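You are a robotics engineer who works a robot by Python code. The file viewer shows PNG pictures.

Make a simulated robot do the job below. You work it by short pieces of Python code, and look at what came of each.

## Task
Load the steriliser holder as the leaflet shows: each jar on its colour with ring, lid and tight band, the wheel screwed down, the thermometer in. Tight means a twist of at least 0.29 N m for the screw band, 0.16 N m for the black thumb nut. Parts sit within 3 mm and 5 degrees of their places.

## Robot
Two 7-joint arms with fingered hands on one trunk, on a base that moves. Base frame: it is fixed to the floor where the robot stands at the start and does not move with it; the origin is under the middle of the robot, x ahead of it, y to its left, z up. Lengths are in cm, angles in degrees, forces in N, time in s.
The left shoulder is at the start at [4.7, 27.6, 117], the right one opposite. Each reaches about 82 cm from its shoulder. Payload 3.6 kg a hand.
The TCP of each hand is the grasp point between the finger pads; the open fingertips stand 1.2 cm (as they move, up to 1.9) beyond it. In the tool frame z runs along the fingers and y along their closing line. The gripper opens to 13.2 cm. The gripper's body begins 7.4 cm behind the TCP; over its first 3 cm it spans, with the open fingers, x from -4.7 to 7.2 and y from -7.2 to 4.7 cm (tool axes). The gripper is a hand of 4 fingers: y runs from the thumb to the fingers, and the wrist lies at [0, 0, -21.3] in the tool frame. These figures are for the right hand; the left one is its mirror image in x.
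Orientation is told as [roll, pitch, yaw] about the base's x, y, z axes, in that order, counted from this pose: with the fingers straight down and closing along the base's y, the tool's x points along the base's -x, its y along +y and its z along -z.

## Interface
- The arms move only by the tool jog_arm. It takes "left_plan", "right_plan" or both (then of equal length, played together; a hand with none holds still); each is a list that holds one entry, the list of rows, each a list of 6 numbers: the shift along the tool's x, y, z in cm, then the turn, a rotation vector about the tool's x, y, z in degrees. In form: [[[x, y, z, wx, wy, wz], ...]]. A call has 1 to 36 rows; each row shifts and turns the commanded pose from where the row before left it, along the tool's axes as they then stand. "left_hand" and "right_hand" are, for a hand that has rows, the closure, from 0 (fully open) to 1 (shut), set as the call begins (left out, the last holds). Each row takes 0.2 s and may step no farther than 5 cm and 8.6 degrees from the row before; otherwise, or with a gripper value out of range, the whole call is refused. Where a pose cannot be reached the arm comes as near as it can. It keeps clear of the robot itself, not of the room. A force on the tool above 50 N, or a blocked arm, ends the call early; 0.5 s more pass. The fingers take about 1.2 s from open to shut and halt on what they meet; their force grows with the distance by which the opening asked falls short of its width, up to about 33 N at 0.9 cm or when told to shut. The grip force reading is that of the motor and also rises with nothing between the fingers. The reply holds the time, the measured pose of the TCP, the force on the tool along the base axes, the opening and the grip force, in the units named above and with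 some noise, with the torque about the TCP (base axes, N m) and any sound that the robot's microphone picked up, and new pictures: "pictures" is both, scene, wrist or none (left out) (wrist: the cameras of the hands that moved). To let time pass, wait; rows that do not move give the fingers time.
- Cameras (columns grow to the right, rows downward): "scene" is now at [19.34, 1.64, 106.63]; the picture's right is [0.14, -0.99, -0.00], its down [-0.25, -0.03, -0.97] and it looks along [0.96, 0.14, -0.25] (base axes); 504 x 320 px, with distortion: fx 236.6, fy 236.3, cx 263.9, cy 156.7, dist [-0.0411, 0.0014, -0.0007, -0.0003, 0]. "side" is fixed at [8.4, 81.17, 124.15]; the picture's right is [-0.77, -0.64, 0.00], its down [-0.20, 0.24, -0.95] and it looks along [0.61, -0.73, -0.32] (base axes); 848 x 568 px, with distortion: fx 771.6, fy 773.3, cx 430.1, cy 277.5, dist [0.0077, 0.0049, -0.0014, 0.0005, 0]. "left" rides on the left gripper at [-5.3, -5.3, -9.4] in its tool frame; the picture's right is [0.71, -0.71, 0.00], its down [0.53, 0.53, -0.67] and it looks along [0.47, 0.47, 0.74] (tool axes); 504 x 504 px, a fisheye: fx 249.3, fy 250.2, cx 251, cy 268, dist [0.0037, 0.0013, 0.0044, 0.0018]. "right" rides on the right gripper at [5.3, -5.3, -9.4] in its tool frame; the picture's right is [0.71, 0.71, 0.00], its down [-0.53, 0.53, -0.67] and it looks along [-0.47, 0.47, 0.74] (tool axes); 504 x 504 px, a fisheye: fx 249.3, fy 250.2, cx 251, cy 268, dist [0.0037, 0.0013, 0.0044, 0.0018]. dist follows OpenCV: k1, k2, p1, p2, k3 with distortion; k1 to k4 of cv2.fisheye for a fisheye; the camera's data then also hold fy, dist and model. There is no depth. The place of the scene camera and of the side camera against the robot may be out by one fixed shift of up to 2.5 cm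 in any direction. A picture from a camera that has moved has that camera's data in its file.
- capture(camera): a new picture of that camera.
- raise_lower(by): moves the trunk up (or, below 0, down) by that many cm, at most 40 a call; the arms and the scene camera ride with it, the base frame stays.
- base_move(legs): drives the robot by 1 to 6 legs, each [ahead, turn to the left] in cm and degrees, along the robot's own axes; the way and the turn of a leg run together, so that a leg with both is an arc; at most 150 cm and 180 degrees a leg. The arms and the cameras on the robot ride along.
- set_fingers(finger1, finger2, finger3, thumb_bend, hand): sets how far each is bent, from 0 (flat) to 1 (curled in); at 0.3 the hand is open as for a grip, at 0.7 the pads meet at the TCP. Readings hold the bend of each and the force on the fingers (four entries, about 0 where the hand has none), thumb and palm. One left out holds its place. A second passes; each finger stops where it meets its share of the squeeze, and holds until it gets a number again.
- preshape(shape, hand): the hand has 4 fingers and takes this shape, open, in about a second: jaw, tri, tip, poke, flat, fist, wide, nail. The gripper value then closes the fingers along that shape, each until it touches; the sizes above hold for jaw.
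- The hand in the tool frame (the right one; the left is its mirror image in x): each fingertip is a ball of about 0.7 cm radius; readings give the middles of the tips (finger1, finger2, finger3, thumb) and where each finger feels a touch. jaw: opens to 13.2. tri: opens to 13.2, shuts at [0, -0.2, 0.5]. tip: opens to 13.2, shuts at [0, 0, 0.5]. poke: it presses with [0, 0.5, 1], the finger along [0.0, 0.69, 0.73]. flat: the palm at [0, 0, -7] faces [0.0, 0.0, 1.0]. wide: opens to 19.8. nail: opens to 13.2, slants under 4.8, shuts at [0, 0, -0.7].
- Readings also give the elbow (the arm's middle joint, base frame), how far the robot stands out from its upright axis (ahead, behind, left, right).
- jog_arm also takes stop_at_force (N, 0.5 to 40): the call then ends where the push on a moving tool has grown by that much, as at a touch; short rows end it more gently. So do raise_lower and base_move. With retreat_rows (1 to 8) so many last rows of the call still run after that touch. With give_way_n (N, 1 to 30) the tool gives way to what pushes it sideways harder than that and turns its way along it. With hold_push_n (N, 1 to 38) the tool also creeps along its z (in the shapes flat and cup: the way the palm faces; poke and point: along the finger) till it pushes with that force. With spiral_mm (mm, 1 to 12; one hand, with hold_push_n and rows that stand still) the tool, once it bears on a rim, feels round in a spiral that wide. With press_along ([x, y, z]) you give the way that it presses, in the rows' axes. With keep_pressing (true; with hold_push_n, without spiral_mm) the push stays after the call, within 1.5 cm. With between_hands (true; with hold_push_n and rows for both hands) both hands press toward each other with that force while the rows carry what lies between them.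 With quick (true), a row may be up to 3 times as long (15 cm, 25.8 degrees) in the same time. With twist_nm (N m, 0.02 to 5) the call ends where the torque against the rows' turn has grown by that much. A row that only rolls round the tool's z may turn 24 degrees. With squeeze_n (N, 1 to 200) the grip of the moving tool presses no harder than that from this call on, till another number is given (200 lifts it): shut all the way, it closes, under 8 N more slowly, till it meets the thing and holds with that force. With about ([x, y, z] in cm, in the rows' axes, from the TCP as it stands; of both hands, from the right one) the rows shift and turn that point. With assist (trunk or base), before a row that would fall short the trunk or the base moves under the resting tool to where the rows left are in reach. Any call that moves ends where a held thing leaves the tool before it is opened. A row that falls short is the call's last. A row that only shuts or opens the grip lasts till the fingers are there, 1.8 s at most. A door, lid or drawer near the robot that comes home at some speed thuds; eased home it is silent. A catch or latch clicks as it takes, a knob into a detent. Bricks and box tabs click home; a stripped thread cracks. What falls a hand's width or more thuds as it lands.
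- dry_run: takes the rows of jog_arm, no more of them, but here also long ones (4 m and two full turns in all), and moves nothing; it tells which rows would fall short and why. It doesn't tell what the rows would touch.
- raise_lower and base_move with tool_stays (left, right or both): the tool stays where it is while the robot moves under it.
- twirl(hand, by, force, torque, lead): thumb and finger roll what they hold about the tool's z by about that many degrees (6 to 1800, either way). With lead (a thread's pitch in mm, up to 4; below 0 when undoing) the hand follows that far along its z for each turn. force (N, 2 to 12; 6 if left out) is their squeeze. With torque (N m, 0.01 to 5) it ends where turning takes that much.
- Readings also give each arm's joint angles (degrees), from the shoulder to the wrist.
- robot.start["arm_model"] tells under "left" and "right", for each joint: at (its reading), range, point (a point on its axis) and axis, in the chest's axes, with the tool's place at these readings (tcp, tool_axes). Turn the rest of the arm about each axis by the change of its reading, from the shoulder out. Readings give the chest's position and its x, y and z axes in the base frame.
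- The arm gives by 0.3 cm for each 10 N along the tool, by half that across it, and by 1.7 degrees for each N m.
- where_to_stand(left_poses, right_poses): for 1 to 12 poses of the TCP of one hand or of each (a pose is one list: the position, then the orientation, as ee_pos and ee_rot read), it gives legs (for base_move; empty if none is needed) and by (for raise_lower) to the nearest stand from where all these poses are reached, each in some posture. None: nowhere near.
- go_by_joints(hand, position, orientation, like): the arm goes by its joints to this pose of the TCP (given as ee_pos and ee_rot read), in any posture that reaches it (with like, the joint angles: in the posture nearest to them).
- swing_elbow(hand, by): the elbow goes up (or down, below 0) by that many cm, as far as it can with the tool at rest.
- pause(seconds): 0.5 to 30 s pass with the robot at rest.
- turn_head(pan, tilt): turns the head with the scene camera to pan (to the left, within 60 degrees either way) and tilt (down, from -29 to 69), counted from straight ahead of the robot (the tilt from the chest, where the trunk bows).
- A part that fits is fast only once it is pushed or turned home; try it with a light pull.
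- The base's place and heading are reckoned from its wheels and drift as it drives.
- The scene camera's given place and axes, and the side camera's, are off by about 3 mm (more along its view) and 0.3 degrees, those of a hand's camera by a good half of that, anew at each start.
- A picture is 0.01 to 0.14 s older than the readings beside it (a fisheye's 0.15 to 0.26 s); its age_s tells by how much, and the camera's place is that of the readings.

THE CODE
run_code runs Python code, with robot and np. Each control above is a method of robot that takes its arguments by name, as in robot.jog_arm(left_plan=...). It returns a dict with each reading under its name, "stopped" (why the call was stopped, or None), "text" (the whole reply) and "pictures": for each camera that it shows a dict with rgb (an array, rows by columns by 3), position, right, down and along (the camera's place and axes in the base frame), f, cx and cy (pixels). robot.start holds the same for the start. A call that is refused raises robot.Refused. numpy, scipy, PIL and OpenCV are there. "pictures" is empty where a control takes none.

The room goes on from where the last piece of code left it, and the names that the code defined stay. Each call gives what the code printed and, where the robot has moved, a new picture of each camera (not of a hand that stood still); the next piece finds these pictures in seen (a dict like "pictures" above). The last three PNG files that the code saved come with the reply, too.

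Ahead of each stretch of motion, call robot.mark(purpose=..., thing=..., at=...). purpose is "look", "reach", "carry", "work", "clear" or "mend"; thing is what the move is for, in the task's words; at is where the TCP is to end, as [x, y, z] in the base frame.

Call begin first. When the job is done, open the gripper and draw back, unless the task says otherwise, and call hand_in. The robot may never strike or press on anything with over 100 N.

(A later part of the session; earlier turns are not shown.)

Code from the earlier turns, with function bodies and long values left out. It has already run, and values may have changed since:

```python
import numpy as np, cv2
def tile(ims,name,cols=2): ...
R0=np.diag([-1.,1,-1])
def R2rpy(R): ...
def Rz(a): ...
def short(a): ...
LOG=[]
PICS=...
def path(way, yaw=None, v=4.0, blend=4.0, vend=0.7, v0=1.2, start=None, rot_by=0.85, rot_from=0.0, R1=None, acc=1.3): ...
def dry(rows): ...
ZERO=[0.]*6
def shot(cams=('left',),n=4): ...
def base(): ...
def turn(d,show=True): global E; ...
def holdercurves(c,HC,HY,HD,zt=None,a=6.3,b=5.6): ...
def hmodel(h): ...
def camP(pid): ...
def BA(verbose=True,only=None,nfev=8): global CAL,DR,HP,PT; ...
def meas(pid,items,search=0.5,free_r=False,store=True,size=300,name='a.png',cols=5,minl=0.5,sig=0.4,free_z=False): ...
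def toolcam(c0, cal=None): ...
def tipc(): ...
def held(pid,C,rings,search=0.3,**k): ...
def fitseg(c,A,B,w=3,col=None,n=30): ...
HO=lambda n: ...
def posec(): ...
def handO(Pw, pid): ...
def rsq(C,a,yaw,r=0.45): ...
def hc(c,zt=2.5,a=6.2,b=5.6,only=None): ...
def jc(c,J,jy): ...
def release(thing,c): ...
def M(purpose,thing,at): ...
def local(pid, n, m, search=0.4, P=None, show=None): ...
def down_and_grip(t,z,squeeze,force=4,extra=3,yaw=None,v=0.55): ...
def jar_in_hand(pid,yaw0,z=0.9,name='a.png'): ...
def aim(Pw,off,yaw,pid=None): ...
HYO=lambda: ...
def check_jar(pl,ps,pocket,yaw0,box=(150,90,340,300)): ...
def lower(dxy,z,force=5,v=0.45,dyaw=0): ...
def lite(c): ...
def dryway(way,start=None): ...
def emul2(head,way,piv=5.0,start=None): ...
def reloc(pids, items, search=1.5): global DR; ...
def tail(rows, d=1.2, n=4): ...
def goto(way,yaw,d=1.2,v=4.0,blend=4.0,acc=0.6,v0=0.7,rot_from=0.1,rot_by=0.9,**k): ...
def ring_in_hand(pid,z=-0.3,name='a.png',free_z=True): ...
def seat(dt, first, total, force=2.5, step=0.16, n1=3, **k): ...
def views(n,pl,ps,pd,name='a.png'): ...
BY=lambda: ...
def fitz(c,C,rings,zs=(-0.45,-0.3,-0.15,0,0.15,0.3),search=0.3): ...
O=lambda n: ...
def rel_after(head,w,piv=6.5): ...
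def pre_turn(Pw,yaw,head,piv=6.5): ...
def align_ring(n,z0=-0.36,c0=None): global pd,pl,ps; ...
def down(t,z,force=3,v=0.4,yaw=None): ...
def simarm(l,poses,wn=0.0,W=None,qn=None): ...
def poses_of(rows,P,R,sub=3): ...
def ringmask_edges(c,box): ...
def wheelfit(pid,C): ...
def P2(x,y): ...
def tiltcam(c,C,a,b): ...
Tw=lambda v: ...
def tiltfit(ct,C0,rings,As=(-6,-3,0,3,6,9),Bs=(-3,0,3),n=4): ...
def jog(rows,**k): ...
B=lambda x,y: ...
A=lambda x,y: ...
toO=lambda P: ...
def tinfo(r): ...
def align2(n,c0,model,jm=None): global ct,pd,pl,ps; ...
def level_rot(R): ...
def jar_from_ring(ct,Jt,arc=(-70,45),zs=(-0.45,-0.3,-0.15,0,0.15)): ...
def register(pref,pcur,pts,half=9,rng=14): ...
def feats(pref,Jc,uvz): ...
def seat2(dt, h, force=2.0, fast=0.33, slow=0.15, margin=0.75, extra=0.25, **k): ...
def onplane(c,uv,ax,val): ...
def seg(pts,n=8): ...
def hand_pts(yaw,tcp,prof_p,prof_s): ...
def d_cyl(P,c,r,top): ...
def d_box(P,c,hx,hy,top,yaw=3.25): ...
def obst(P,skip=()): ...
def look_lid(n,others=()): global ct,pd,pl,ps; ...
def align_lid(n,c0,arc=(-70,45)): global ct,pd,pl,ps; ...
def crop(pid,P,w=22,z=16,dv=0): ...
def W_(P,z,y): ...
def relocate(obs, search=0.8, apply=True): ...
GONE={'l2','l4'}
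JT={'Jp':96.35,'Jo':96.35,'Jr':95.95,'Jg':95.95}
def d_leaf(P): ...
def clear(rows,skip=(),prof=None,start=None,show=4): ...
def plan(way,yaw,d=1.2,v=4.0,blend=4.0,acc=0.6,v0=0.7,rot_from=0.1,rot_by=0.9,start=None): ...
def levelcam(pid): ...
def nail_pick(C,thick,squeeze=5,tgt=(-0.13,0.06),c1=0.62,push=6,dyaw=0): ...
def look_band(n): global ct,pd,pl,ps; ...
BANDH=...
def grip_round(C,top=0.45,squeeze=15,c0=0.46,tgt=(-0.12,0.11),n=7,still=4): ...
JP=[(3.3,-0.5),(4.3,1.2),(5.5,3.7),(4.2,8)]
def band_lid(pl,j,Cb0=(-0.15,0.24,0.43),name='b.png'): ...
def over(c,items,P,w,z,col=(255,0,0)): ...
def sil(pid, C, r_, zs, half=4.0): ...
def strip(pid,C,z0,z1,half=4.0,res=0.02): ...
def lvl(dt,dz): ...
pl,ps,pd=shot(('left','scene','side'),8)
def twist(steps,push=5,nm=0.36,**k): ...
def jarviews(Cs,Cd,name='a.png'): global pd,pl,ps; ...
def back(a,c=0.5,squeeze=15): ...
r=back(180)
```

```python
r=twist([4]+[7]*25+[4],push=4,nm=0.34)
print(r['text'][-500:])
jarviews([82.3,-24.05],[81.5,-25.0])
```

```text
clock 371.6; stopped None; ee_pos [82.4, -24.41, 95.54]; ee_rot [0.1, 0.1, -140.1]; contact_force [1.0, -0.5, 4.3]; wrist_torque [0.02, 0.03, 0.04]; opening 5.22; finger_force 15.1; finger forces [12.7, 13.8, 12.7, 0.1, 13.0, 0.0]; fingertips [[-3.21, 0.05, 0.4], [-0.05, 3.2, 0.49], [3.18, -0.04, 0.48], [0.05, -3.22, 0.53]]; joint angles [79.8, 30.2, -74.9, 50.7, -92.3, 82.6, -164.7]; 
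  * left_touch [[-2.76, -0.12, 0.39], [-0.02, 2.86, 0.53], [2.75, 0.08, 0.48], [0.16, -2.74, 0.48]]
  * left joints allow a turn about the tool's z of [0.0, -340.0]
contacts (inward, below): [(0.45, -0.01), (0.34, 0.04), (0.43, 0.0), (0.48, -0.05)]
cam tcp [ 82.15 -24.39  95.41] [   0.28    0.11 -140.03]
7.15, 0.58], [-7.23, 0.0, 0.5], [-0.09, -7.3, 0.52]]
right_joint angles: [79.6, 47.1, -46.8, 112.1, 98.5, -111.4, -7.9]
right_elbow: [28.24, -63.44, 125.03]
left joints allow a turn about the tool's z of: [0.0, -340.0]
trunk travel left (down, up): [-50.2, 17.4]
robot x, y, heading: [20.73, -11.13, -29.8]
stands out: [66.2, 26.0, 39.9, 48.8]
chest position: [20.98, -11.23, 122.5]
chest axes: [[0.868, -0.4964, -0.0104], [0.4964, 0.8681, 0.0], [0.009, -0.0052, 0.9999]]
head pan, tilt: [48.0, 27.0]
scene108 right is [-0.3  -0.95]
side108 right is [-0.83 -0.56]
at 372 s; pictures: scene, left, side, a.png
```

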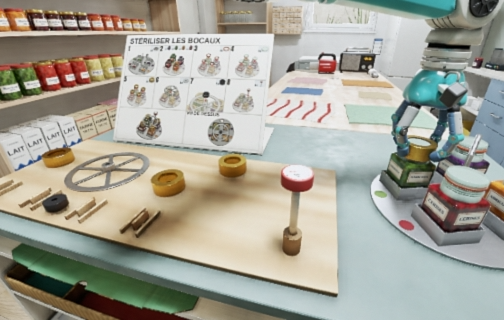

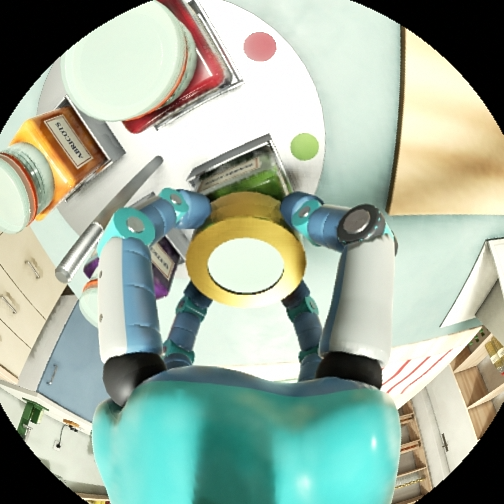

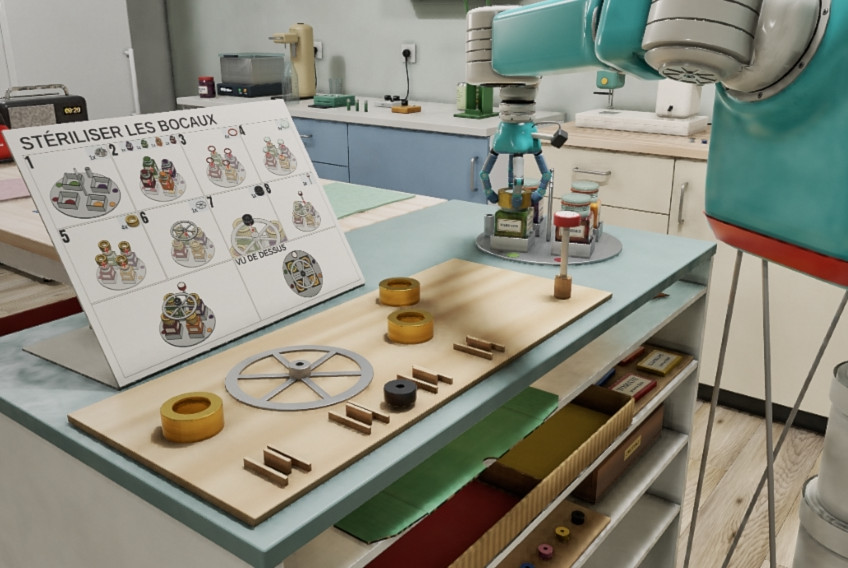

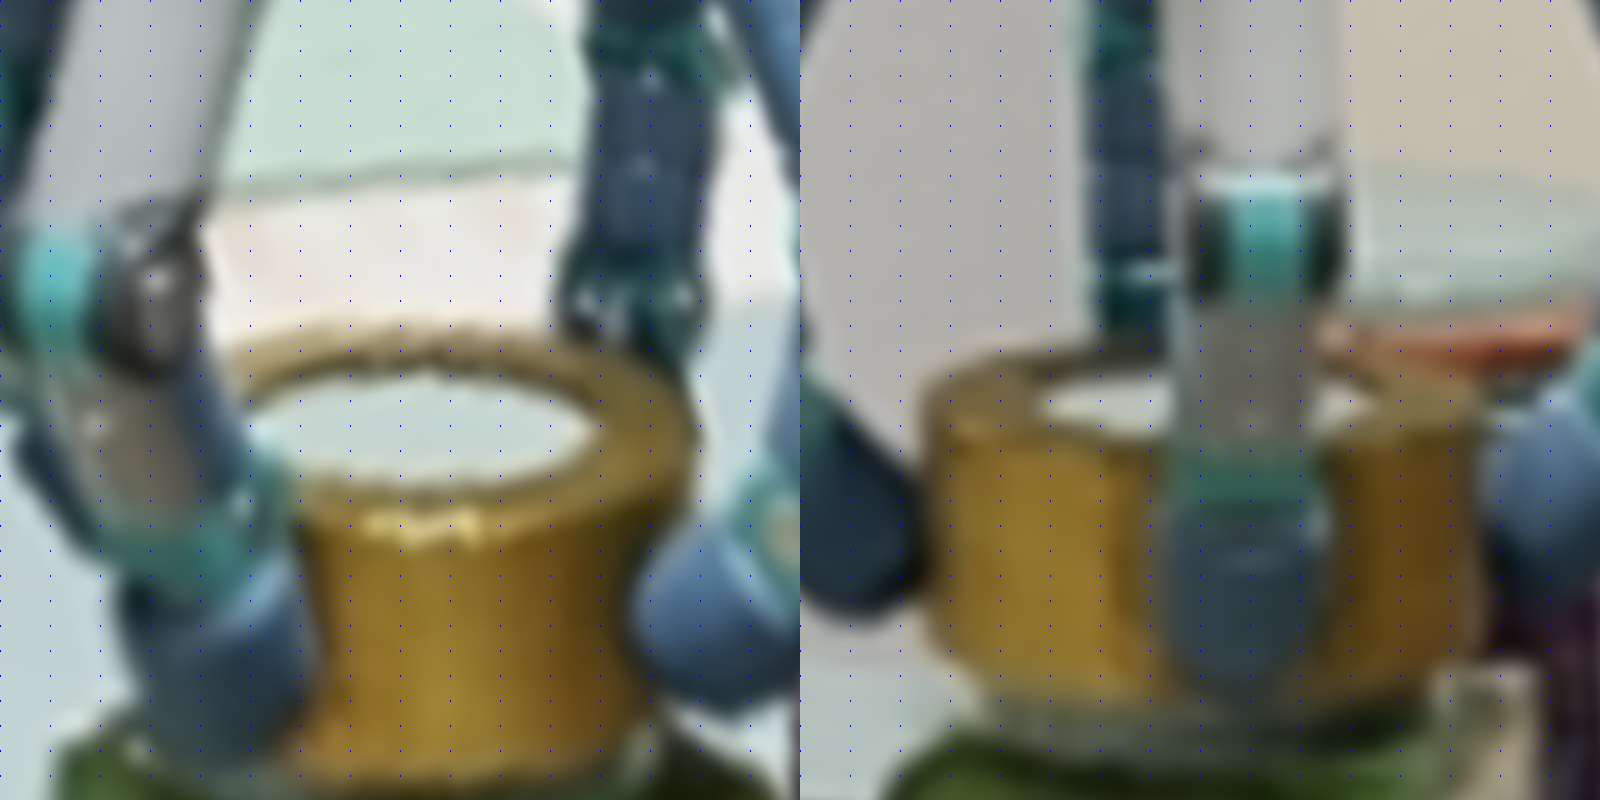

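```python
r=back(225)
r=twist([4]+[7]*30+[4],push=4,nm=0.34)
jarviews([82.3,-24.05],[81.5,-25.0])
```

```text
opened 373.1 6.59 [0.1, 0.0, 0.0, 0.0, 0.0, 0.0] [0.0, -0.4, -0.7]
back 375.8 [82.14, -24.47, 95.29] [0.0, 0.0, 85.2] [0.1, 0.0, 0.1, 0.0, 0.0, 0.0] [-0.6, 0.2, 0.2]
clock 376.9; stopped None; ee_pos [82.13, -24.42, 95.29]; ee_rot [0.1, 0.0, 84.9]; contact_force [-0.5, -0.5, 0.5]; wrist_torque [-0.02, -0.03, 0.01]; opening 5.13; finger_force 15.0; finger forces [9.0, 8.9, 8.9, 0.0, 9.4, 0.1]; fingertips [[-3.06, 0.0, 0.46], [-0.04, 3.23, 0.48], [3.31, -0.02, 0.51], [-0.03, -3.22, 0.49]]; joint angles [79.3, 30.0, -73.9, 50.5, -93.1, 83.2, 60.1]; 
  * left_mean force [0.18, 0.01, 0.18]
  * left_touch [[-2.73, -0.02, 0.54], [0.04, 2.76, 0.56], [2.92, 0.02, 0.54], [0.05, -2.82, 0.48]]
  * right_mean force [-0.01, 0.16, -0.12]
  * left joints allow a turn about the tool's z of [230.0, -110.0]
contacts (inward, below): [(0.33, 0.08), (0.47, 0.08), (0.39, 0.03), (0.4, -0.01)]
clock 378.4; stopped stopped in row 5 (left hand): the torque grew by the amount asked; the commanded pose is now the measured one; ee_pos [82.24, -24.26, 95.21]; ee_rot [-0.1, 0.2, 62.2]; contact_force [-0.3, 0.4, 1.1]; wrist_torque [0.01, -0.03, 0.0]; opening 5.13; finger_force 15.1; finger forces [14.1, 13.9, 13.6, 0.1, 14.5, 0.0]; fingertips [[-3.06, 0.0, 0.46], [0.03, 3.1, 0.5], [3.17, 0.03, 0.61], [0.06, -3.17, 0.52]]; joint angles [79.3, 30.1, -74.3, 50.5, -92.8, 82.8, 37.3]; 
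  * left_touch [[-2.71, -0.05, 0.48], [-0.01, 2.82, 0.44], [2.74, 0.0, 0.54], [-0.05, -2.81, 0.44]]
  * left joints allow a turn about the tool's z of [200.0, -130.0]
  * stopped in row 5 (left hand) the torque grew by the amount asked; the commanded pose is now the measured one
contacts (inward, below): [(0.35, 0.02), (0.28, -0.06), (0.43, -0.07), (0.36, -0.08)]
cam tcp [ 82.29 -24.34  95.09] [-0.01  0.16 62.16]
scene109 right is [-0.3  -0.95]
side109 right is [-0.83 -0.56]
at 378 s; pictures: scene, left, side, a.png
```

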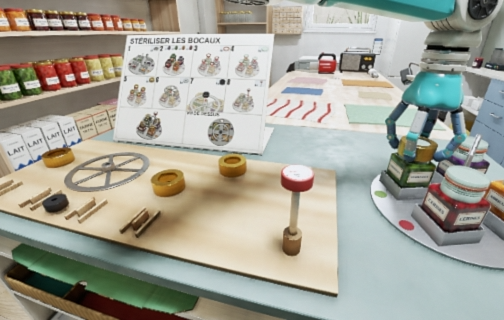

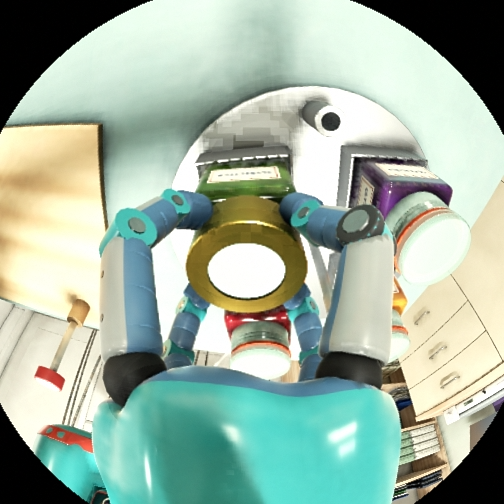

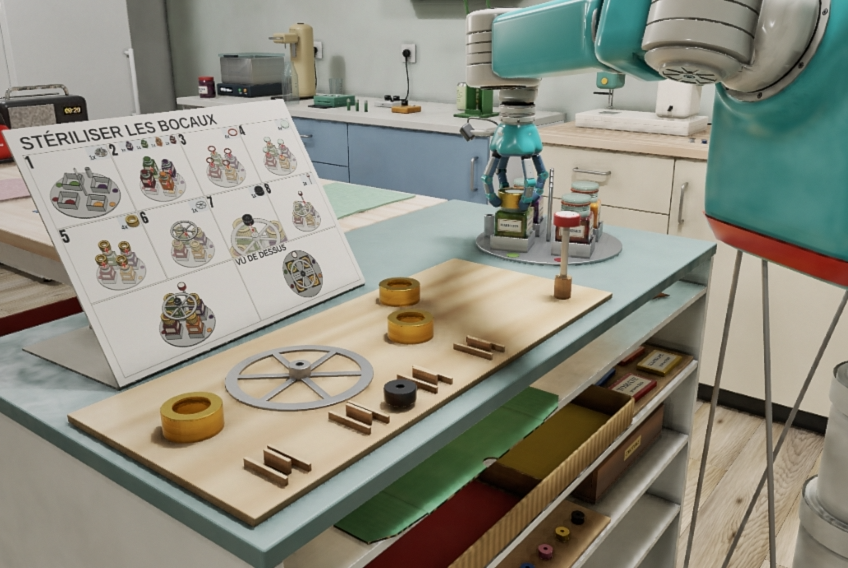

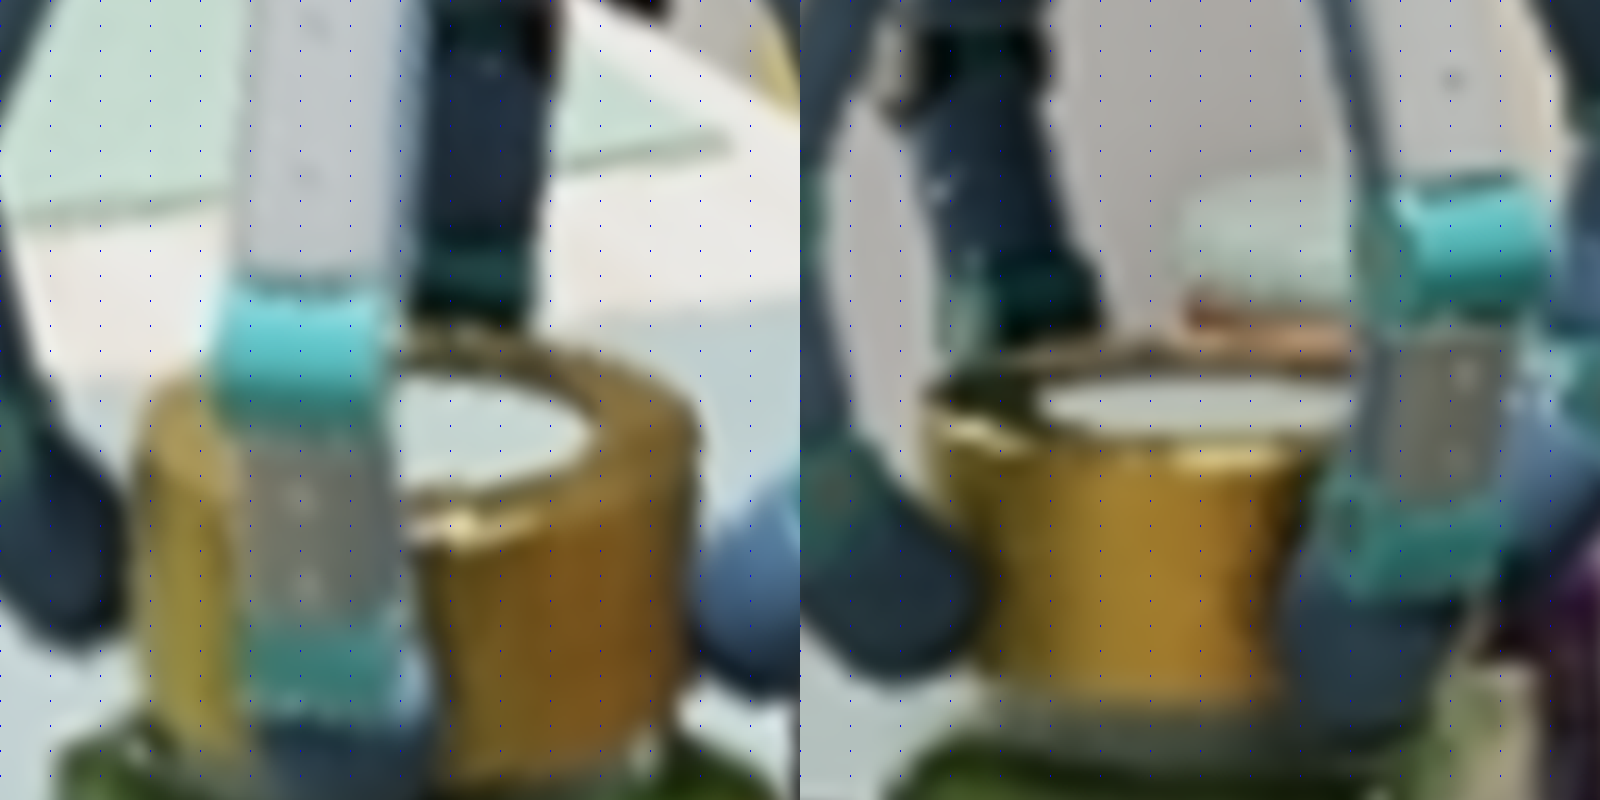

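```python
r=twist([1.5]*8,push=0,nm=0.40)
```

```text
clock 379.6; stopped stopped in row 4 (left hand): the torque grew by the amount asked; the commanded pose is now the measured one; ee_pos [82.27, -24.26, 95.22]; ee_rot [0.1, 0.3, 59.9]; contact_force [0.7, -1.3, 0.5]; wrist_torque [-0.02, 0.0, 0.23]; opening 5.12; finger_force 14.9; finger forces [13.2, 13.8, 13.6, 0.1, 14.1, 0.0]; fingertips [[-3.06, 0.0, 0.46], [0.03, 3.1, 0.5], [3.17, 0.03, 0.61], [0.06, -3.17, 0.52]]; joint angles [79.4, 29.9, -74.3, 50.2, -92.6, 82.9, 34.8]; 
  * left_touch [[-2.66, 0.06, 0.49], [0.02, 2.78, 0.5], [2.79, 0.03, 0.48], [0.05, -2.86, 0.45]]
  * left joints allow a turn about the tool's z of [200.0, -140.0]
  * stopped in row 4 (left hand) the torque grew by the amount asked; the commanded pose is now the measured one
contacts (inward, below): [(0.4, 0.03), (0.32, 0.0), (0.38, -0.13), (0.31, -0.07)]
cam tcp [ 82.34 -24.37  95.23] [ 0.13  0.21 59.97]
at 380 s; pictures: scene, side
```

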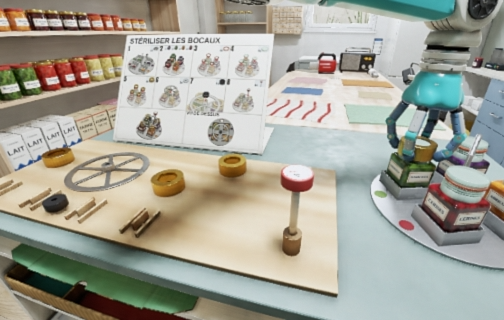

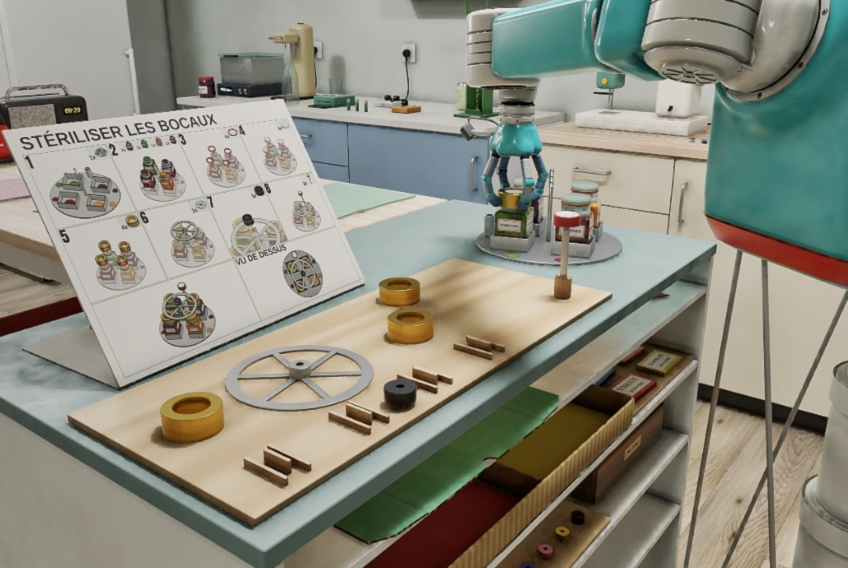

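```python
JT['Jg']=96.6
A=O('bA'); print(A,O('Jr'))
p,R=posec()
for yp in [100,130,160]:
  for yr in [150,170,185]:
    way=[[p[0],p[1],103,60],[A[0],A[1],100,yp],[A[0],A[1],88.85,yp],[A[0],A[1],100,yp],[72.6,-28.4,103,yr],[72.6,-28.4,96.3,yr],[72.6,-28.4,96,yr-110],[72.6,-28.4,96,yr-220],[72.6,-28.4,95.5,yr-325]]
    print(yp,yr,short(dryway(way)))
```

```text
[68.12 47.58 89.36] [ 72.72 -28.1   95.93]
100 150 row 9 joint 7 at its e 0.1
100 170 ok
100 185 ok
130 150 row 9 joint 7 at its e 0.1
130 170 ok
130 185 ok
160 150 row 9 joint 7 at its e 0.1
160 170 ok
160 185 ok
at 380 s; pictures: scene, side
```

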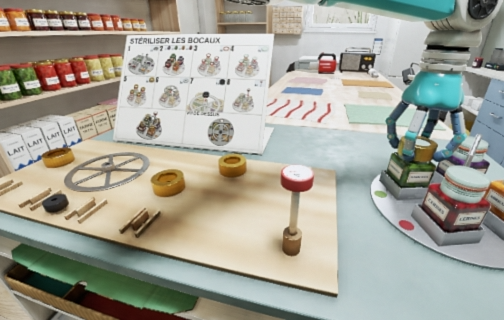

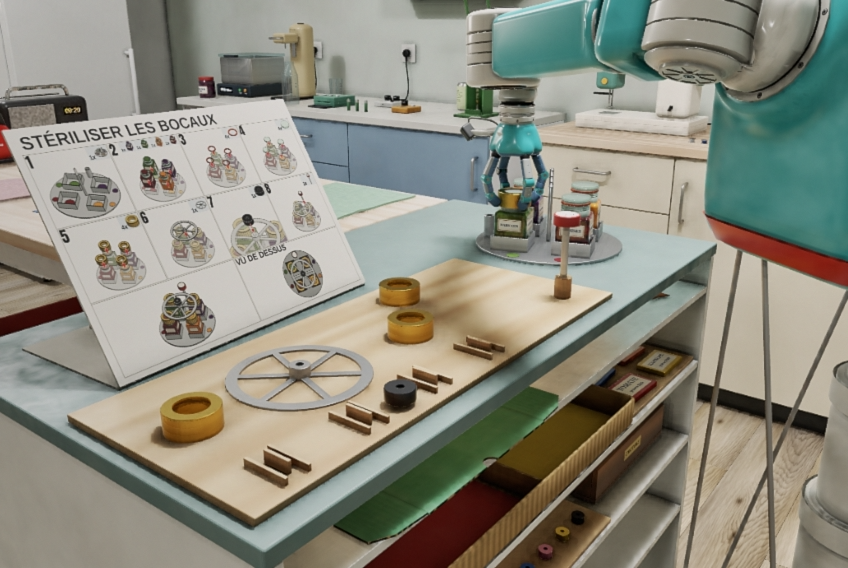

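```python
JP5=[(4.0,-0.5),(4.8,1.2),(5.8,3.7),(4.2,8)]
release('screw band',0.5)
p,R=posec(); A=O('bA')+[0.6,0,0]; yp=130
T=A-Rz(yp)@np.array([-0.12,0.11,0])
rows=plan([[p[0],p[1],101.8],[80,-14,102],[T[0]+2,T[1]-10,98.5],[T[0],T[1],96],[T[0],T[1],92.0]],yp,d=0.5,blend=4,rot_from=0.15)
print(len(rows),short(dry(rows)),clear(rows,skip=('Jg',),prof=(JP5,JP5),show=6))
M('reach','screw band',[T[0],T[1],88.85])
r=jog(rows)
f,g=look_band('bA')
```

```text
opened 380.9 6.58 [0.1, 0.0, 0.0, 0.0, 0.1, 0.0] [-1.0, 0.1, 0.5] [[-3.9, 0.01, 0.47], [-0.02, 3.93, 0.45], [3.93, 0.01, 0.53], [0.02, -3.93, 0.47]]
30 ok [('rod', (0.45, 0)), ('bA', (1.32, 29)), ('Jp', (3.69, 0)), ('Jr', (3.8, 0)), ('wheel', (4.47, 29)), ('Jo', (6.17, 0))]
clock 387.3; stopped None; ee_pos [68.91, 47.67, 91.79]; ee_rot [0.0, 0.2, 129.7]; contact_force [1.3, 0.5, -0.6]; wrist_torque [0.0, -0.02, -0.01]; opening 6.6; finger_force 0.0; finger forces [0.1, 0.1, 0.0, 0.1, 0.0, 0.0]; fingertips [[-3.9, 0.01, 0.47], [-0.02, 3.93, 0.45], [3.93, 0.01, 0.53], [0.02, -3.93, 0.47]]; joint angles [44.5, 116.8, -108.7, 83.4, -40.5, 40.7, 17.3]; 
  * left joints allow a turn about the tool's z of [190.0, -150.0]
model [ 0.3   0.67 -2.44] fit [-0.24  0.36 -2.44] 0.88 free z [-0.3   0.42 -2.56] 0.88
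at 387 s; pictures: scene, left, side, b.png
```

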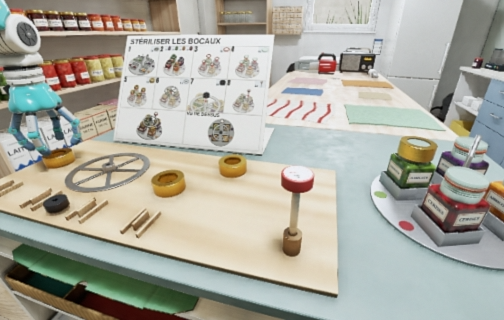

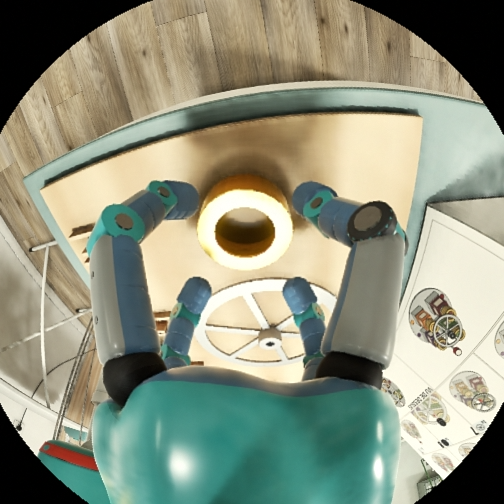

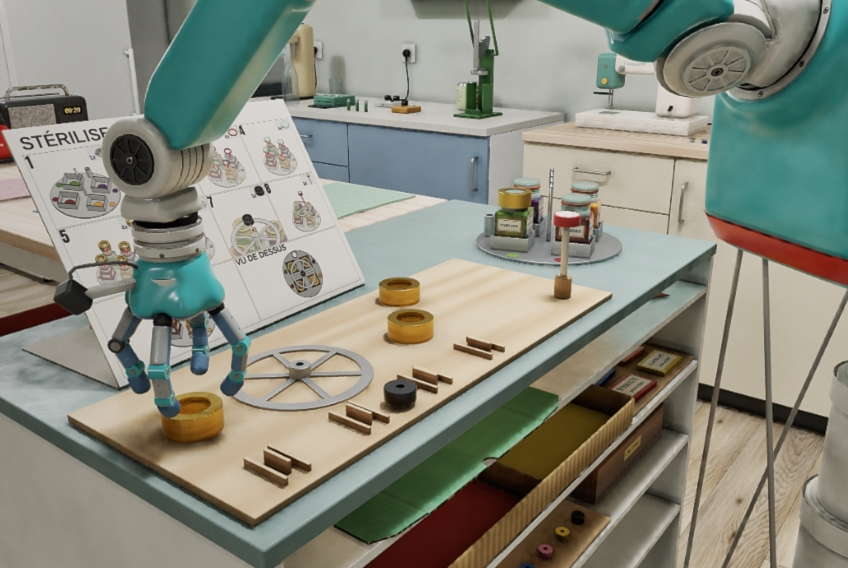

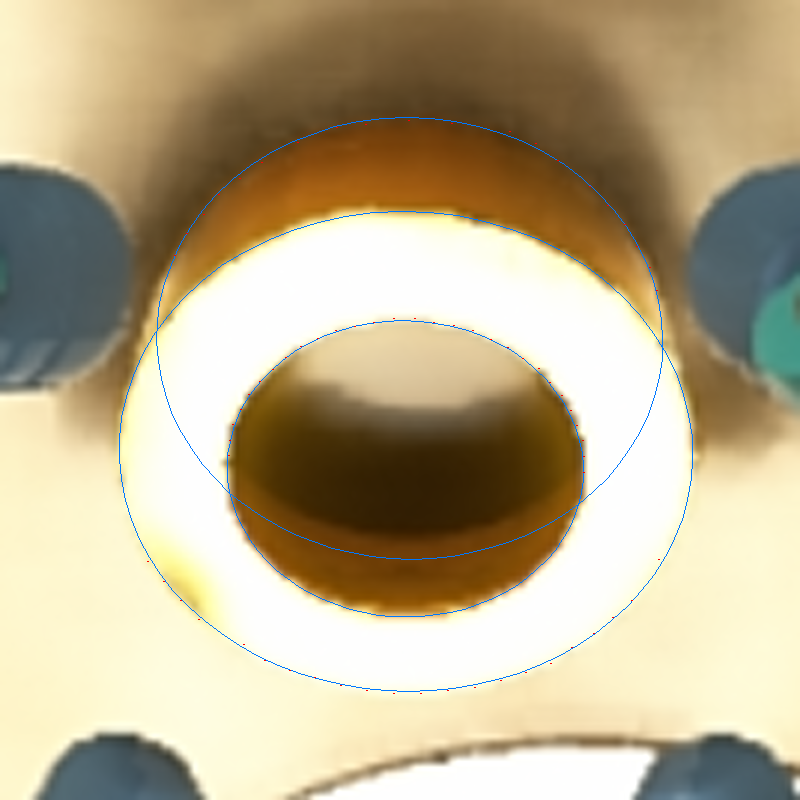

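```python
r=grip_round((f['C']+g['C'])/2,top=0.45,squeeze=15,c0=0.46)
pl=shot(('left',),8); ct=toolcam(PICS[pl][0]); f0=fitz(ct,np.array([-0.12,0.15,0.45]),BANDH,zs=(-0.15,0,0.15),search=0.2); print(f0['C'],f0['inl'],tipc())
p,R=posec()
for yr in [170,180,190,200]:
    way=[[p[0],p[1],97,130],[72,10,103,150],[72.6,-28.4,103,yr],[72.6,-28.4,96.3,yr],[72.6,-28.4,96,yr-110],[72.6,-28.4,96,yr-220],[72.6,-28.4,95.5,yr-330]]
    print(yr,short(dryway(way)))
```

```text
[68.77 47.72 88.89] 7.09 [0.0, 0.1, 0.0, 0.1, 0.0, 0.0] [-0.2, -0.2, 0.2]
clock 390.7; stopped None; ee_pos [68.78, 47.55, 88.87]; ee_rot [-0.3, -0.3, 129.8]; contact_force [0.6, 0.7, -0.7]; wrist_torque [0.01, -0.02, -0.01]; opening 5.04; finger_force 15.0; finger forces [12.1, 12.7, 12.4, 0.0, 13.2, 0.0]; fingertips [[-3.07, -0.09, 0.51], [0.03, 3.27, 0.48], [3.24, -0.01, 0.54], [-0.07, -3.09, 0.55]]; joint angles [42.7, 112.8, -110.7, 82.3, -37.7, 36.5, 16.0]; 
  * left_mean force [0.13, 0.02, -0.06]
  * left_touch [[-2.63, -0.02, 0.58], [0.0, 2.75, 0.51], [2.79, -0.02, 0.46], [0.02, -2.73, 0.52]]
  * right_mean force [0.02, 0.14, -0.04]
  * left joints allow a turn about the tool's z of [190.0, -150.0]
contacts (inward, below): [(0.44, 0.07), (0.52, 0.03), (0.45, -0.08), (0.36, -0.03)]
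[-0.06 -0.    0.67] 0.7877094972067039 [-0.09  0.09]
170 ok
180 ok
190 ok
200 ok
at 391 s; pictures: scene, left, side
```

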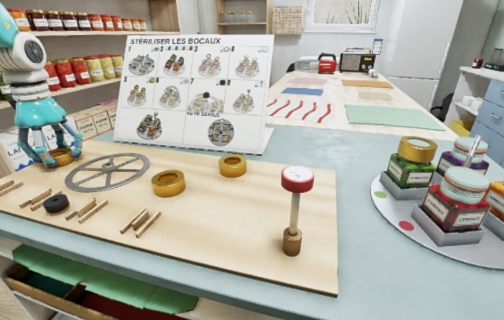

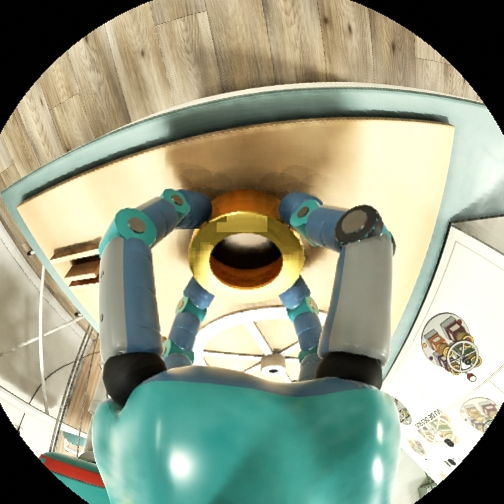

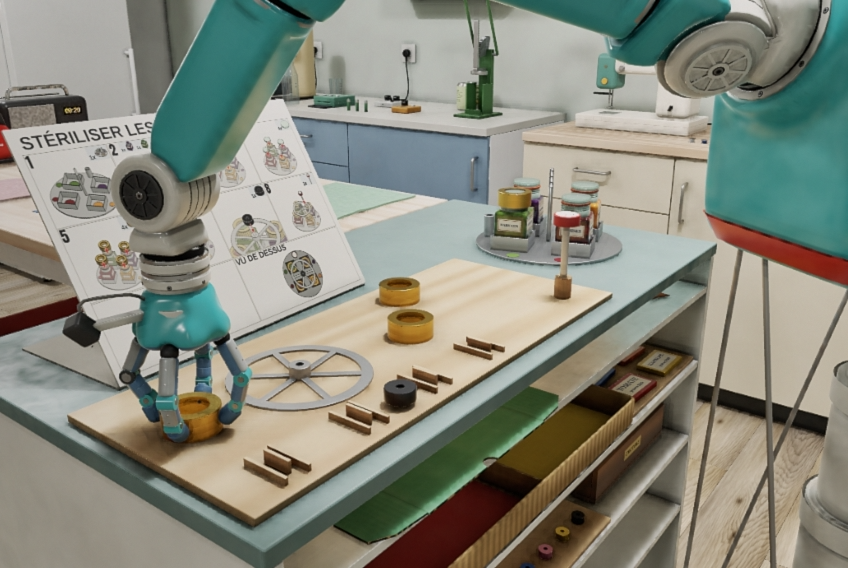

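```python
yw=183
T=np.array([72.7,-28.45,0])-Rz(yw)@np.r_[tipc(),0]
p,R=posec()
rows=plan([[p[0],p[1],95],[70,25,100],[72,-6,103.2],[T[0],T[1],103.2],[T[0],T[1],98.7]],yw,d=0.8,blend=4.5,rot_from=0.1)
print(T,len(rows),short(dry(rows)),clear(rows,skip=('bA',),prof=(JP,JP),show=5))
M('carry','screw band',[T[0],T[1],96.3])
r=jog(rows); GONE.add('bA'); tinfo(r); print(posec()[0],R2rpy(posec()[1]))
jarviews([72.7,-28.15],[71.9,-29.1])
ct,fb,g=band_lid(pl,'Jr',Cb0=(-0.2,0.2,0.45))
```

```text
[ 72.61 -28.36   0.  ] 31 ok [('Jr', (1.06, 30)), ('rod', (2.44, 30)), ('wheel', (3.1, 0)), ('Jg', (4.02, 30)), ('Jo', (4.2, 30))]
clock 397.7; stopped None; ee_pos [72.88, -28.64, 99.13]; ee_rot [0.5, 0.1, -176.8]; contact_force [-0.4, 1.2, 0.5]; wrist_torque [-0.02, -0.01, 0.03]; opening 5.06; finger_force 15.7; finger forces [12.2, 13.0, 12.7, 0.0, 13.1, 0.1]; fingertips [[-3.07, -0.09, 0.51], [0.03, 3.27, 0.48], [3.24, -0.01, 0.54], [-0.07, -3.09, 0.55]]; joint angles [105.5, 29.2, -114.2, 70.7, -57.2, 61.9, 171.8]; 
  * left_touch [[-2.67, -0.04, 0.44], [0.07, 2.78, 0.5], [2.75, 0.05, 0.54], [0.03, -2.68, 0.53]]
  * left joints allow a turn about the tool's z of [350.0, 0.0]
contacts (inward, below): [(0.4, -0.07), (0.49, 0.02), (0.49, 0.0), (0.41, -0.02)]
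[ 72.8  -28.51  99.22] [   0.52    0.18 -176.85]
scene112 right is [-0.47 -0.88]
side112 right is [-0.87 -0.49]
band [-0.16  0.13  0.38] 0.68 0.30  lid z0 -2.8948984172878482
  lid [-0.05 -0.07 -3.33] 0.69 0.29
  lid [ 0.13 -0.26 -3.  ] 0.76 0.28
  lid [ 0.13 -0.26 -3.  ] 0.76 0.28
  lid [ 0.08 -0.21 -2.79] 0.65 0.33
at 398 s; pictures: scene, left, side, a.png, b.png
```

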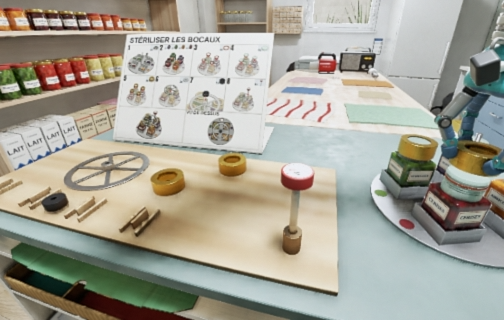

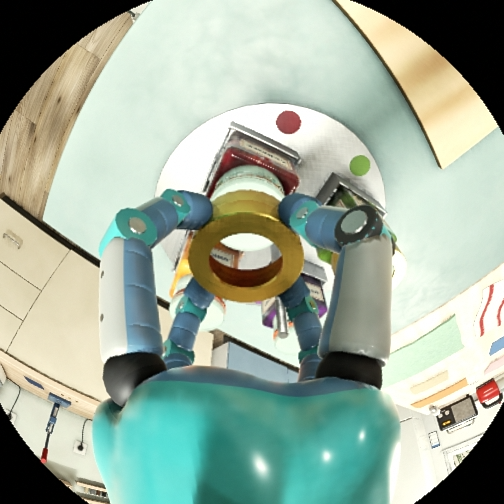

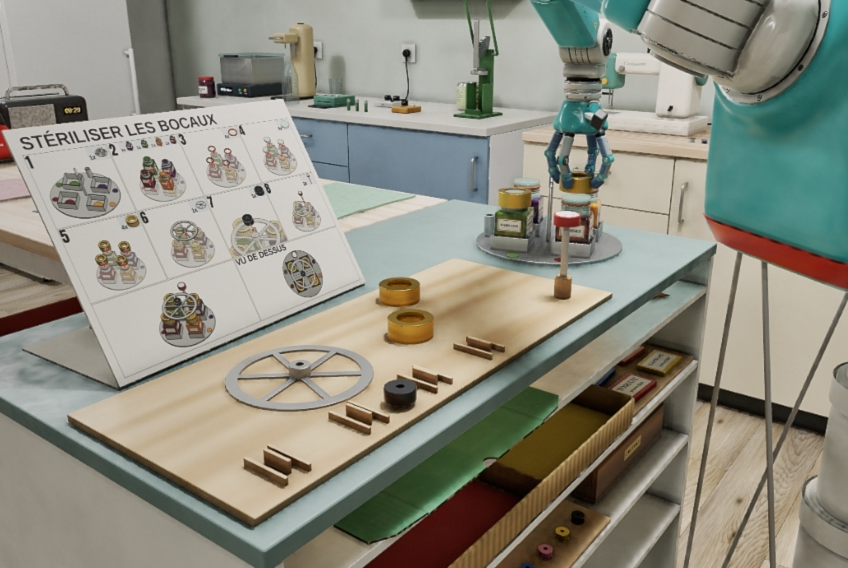

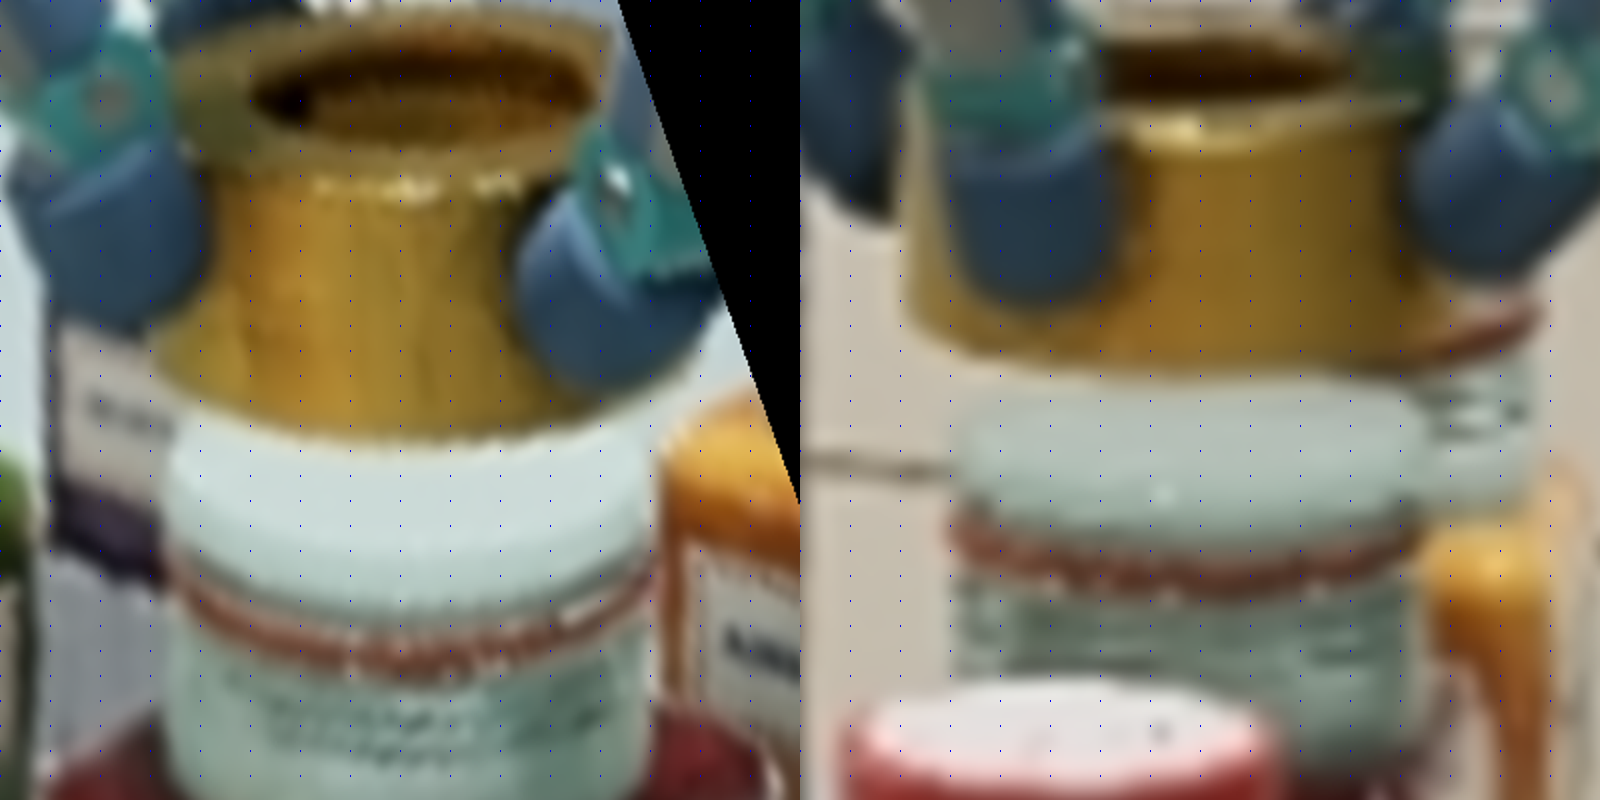

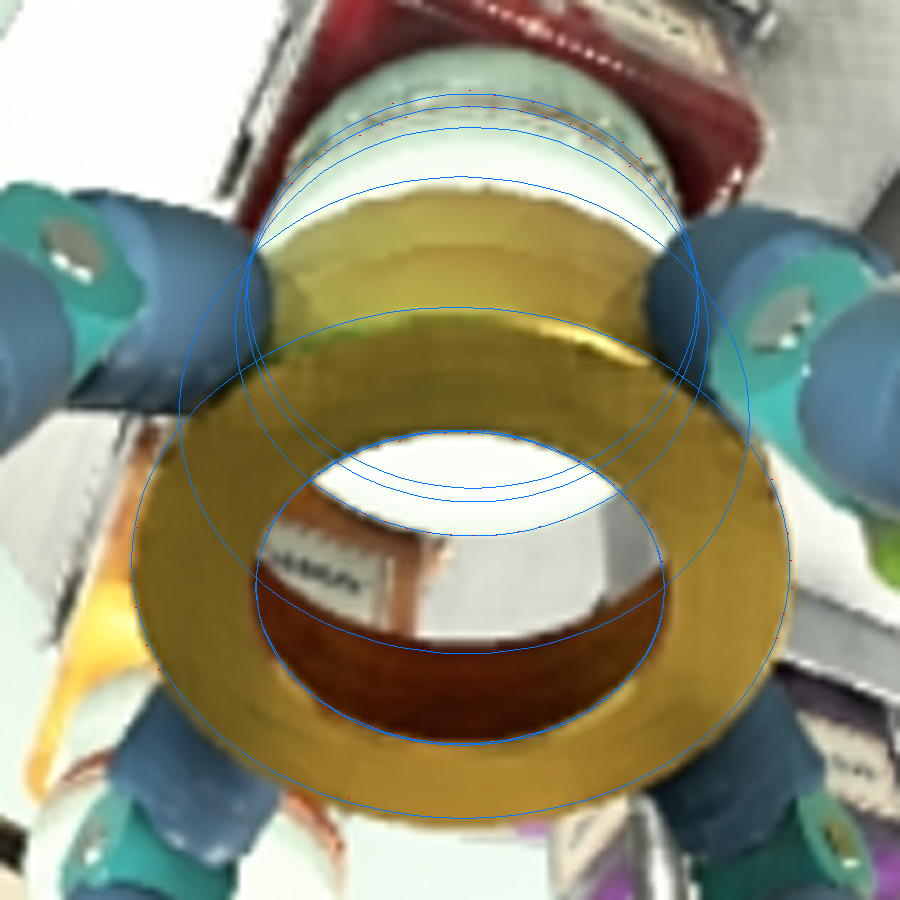

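```python
def drop_band(dt,gap,more=2.0,force=4,dyaw=0):
    p,R=posec(); w=level_rot(R); dn=R.T@np.array([0,0,-1.]); d=R0@np.r_[dt[:2],0]
    rows=[]
    h1=max(gap-0.35,0.2)
    for a,b in zip([0.45,0.4,0.15],[0.25,0.4,0.35]): rows.append([float(v) for v in np.r_[d*a+dn*h1*b,w[0]*a,w[1]*a,dyaw*a]])
    n=int(np.ceil((gap-h1+more)/0.22)); rows+=[[float(v) for v in np.r_[dn*(gap-h1+more)/n,0,0,0]]]*n
    r=jog(rows,stop_at_force=force); q,R2=posec(); print('cam tcp',q,R2rpy(R2),'moved (tool level)',R0@R.T@(q-p),'asked',dt); tinfo(r); return r
r=drop_band(np.array([0.30,-0.38]),gap=1.2,dyaw=2)
jarviews([72.7,-28.15],[71.9,-29.1])
```

```text
clock 400.3; stopped stopped in row 10 (left hand): the force on the tool changed by as much as was asked; the commanded pose now lies on the row's line, as far along as the tool got; ee_pos [72.63, -28.35, 97.22]; ee_rot [-0.1, -0.2, -178.8]; contact_force [-1.1, 0.3, 2.1]; wrist_torque [-0.06, -0.07, -0.03]; opening 5.07; finger_force 15.0; finger forces [12.8, 13.7, 14.5, 0.0, 13.6, 0.1]; fingertips [[-3.07, -0.09, 0.51], [0.03, 3.27, 0.48], [3.1, 0.04, 0.6], [-0.07, -3.09, 0.55]]; joint angles [103.9, 28.3, -114.8, 70.8, -58.2, 60.7, 170.7]; 
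  * left_touch [[-2.67, 0.08, 0.52], [-0.03, 2.77, 0.54], [2.89, -0.07, 0.52], [0.02, -2.68, 0.56]]
  * left joints allow a turn about the tool's z of [340.0, -20.0]
  * stopped in row 10 (left hand) the force on the tool changed by as much as was asked; the commanded pose now lies on the row's line, as far along as the tool got
cam tcp [ 72.54 -28.25  97.34] [   0.02   -0.05 -178.78] moved (tool level) [ 0.24 -0.3  -1.89] asked [ 0.3  -0.38]
contacts (inward, below): [(0.4, 0.01), (0.5, 0.06), (0.21, -0.08), (0.41, 0.01)]
scene113 right is [-0.47 -0.88]
side113 right is [-0.87 -0.49]
at 400 s; pictures: scene, left, side, a.png
```

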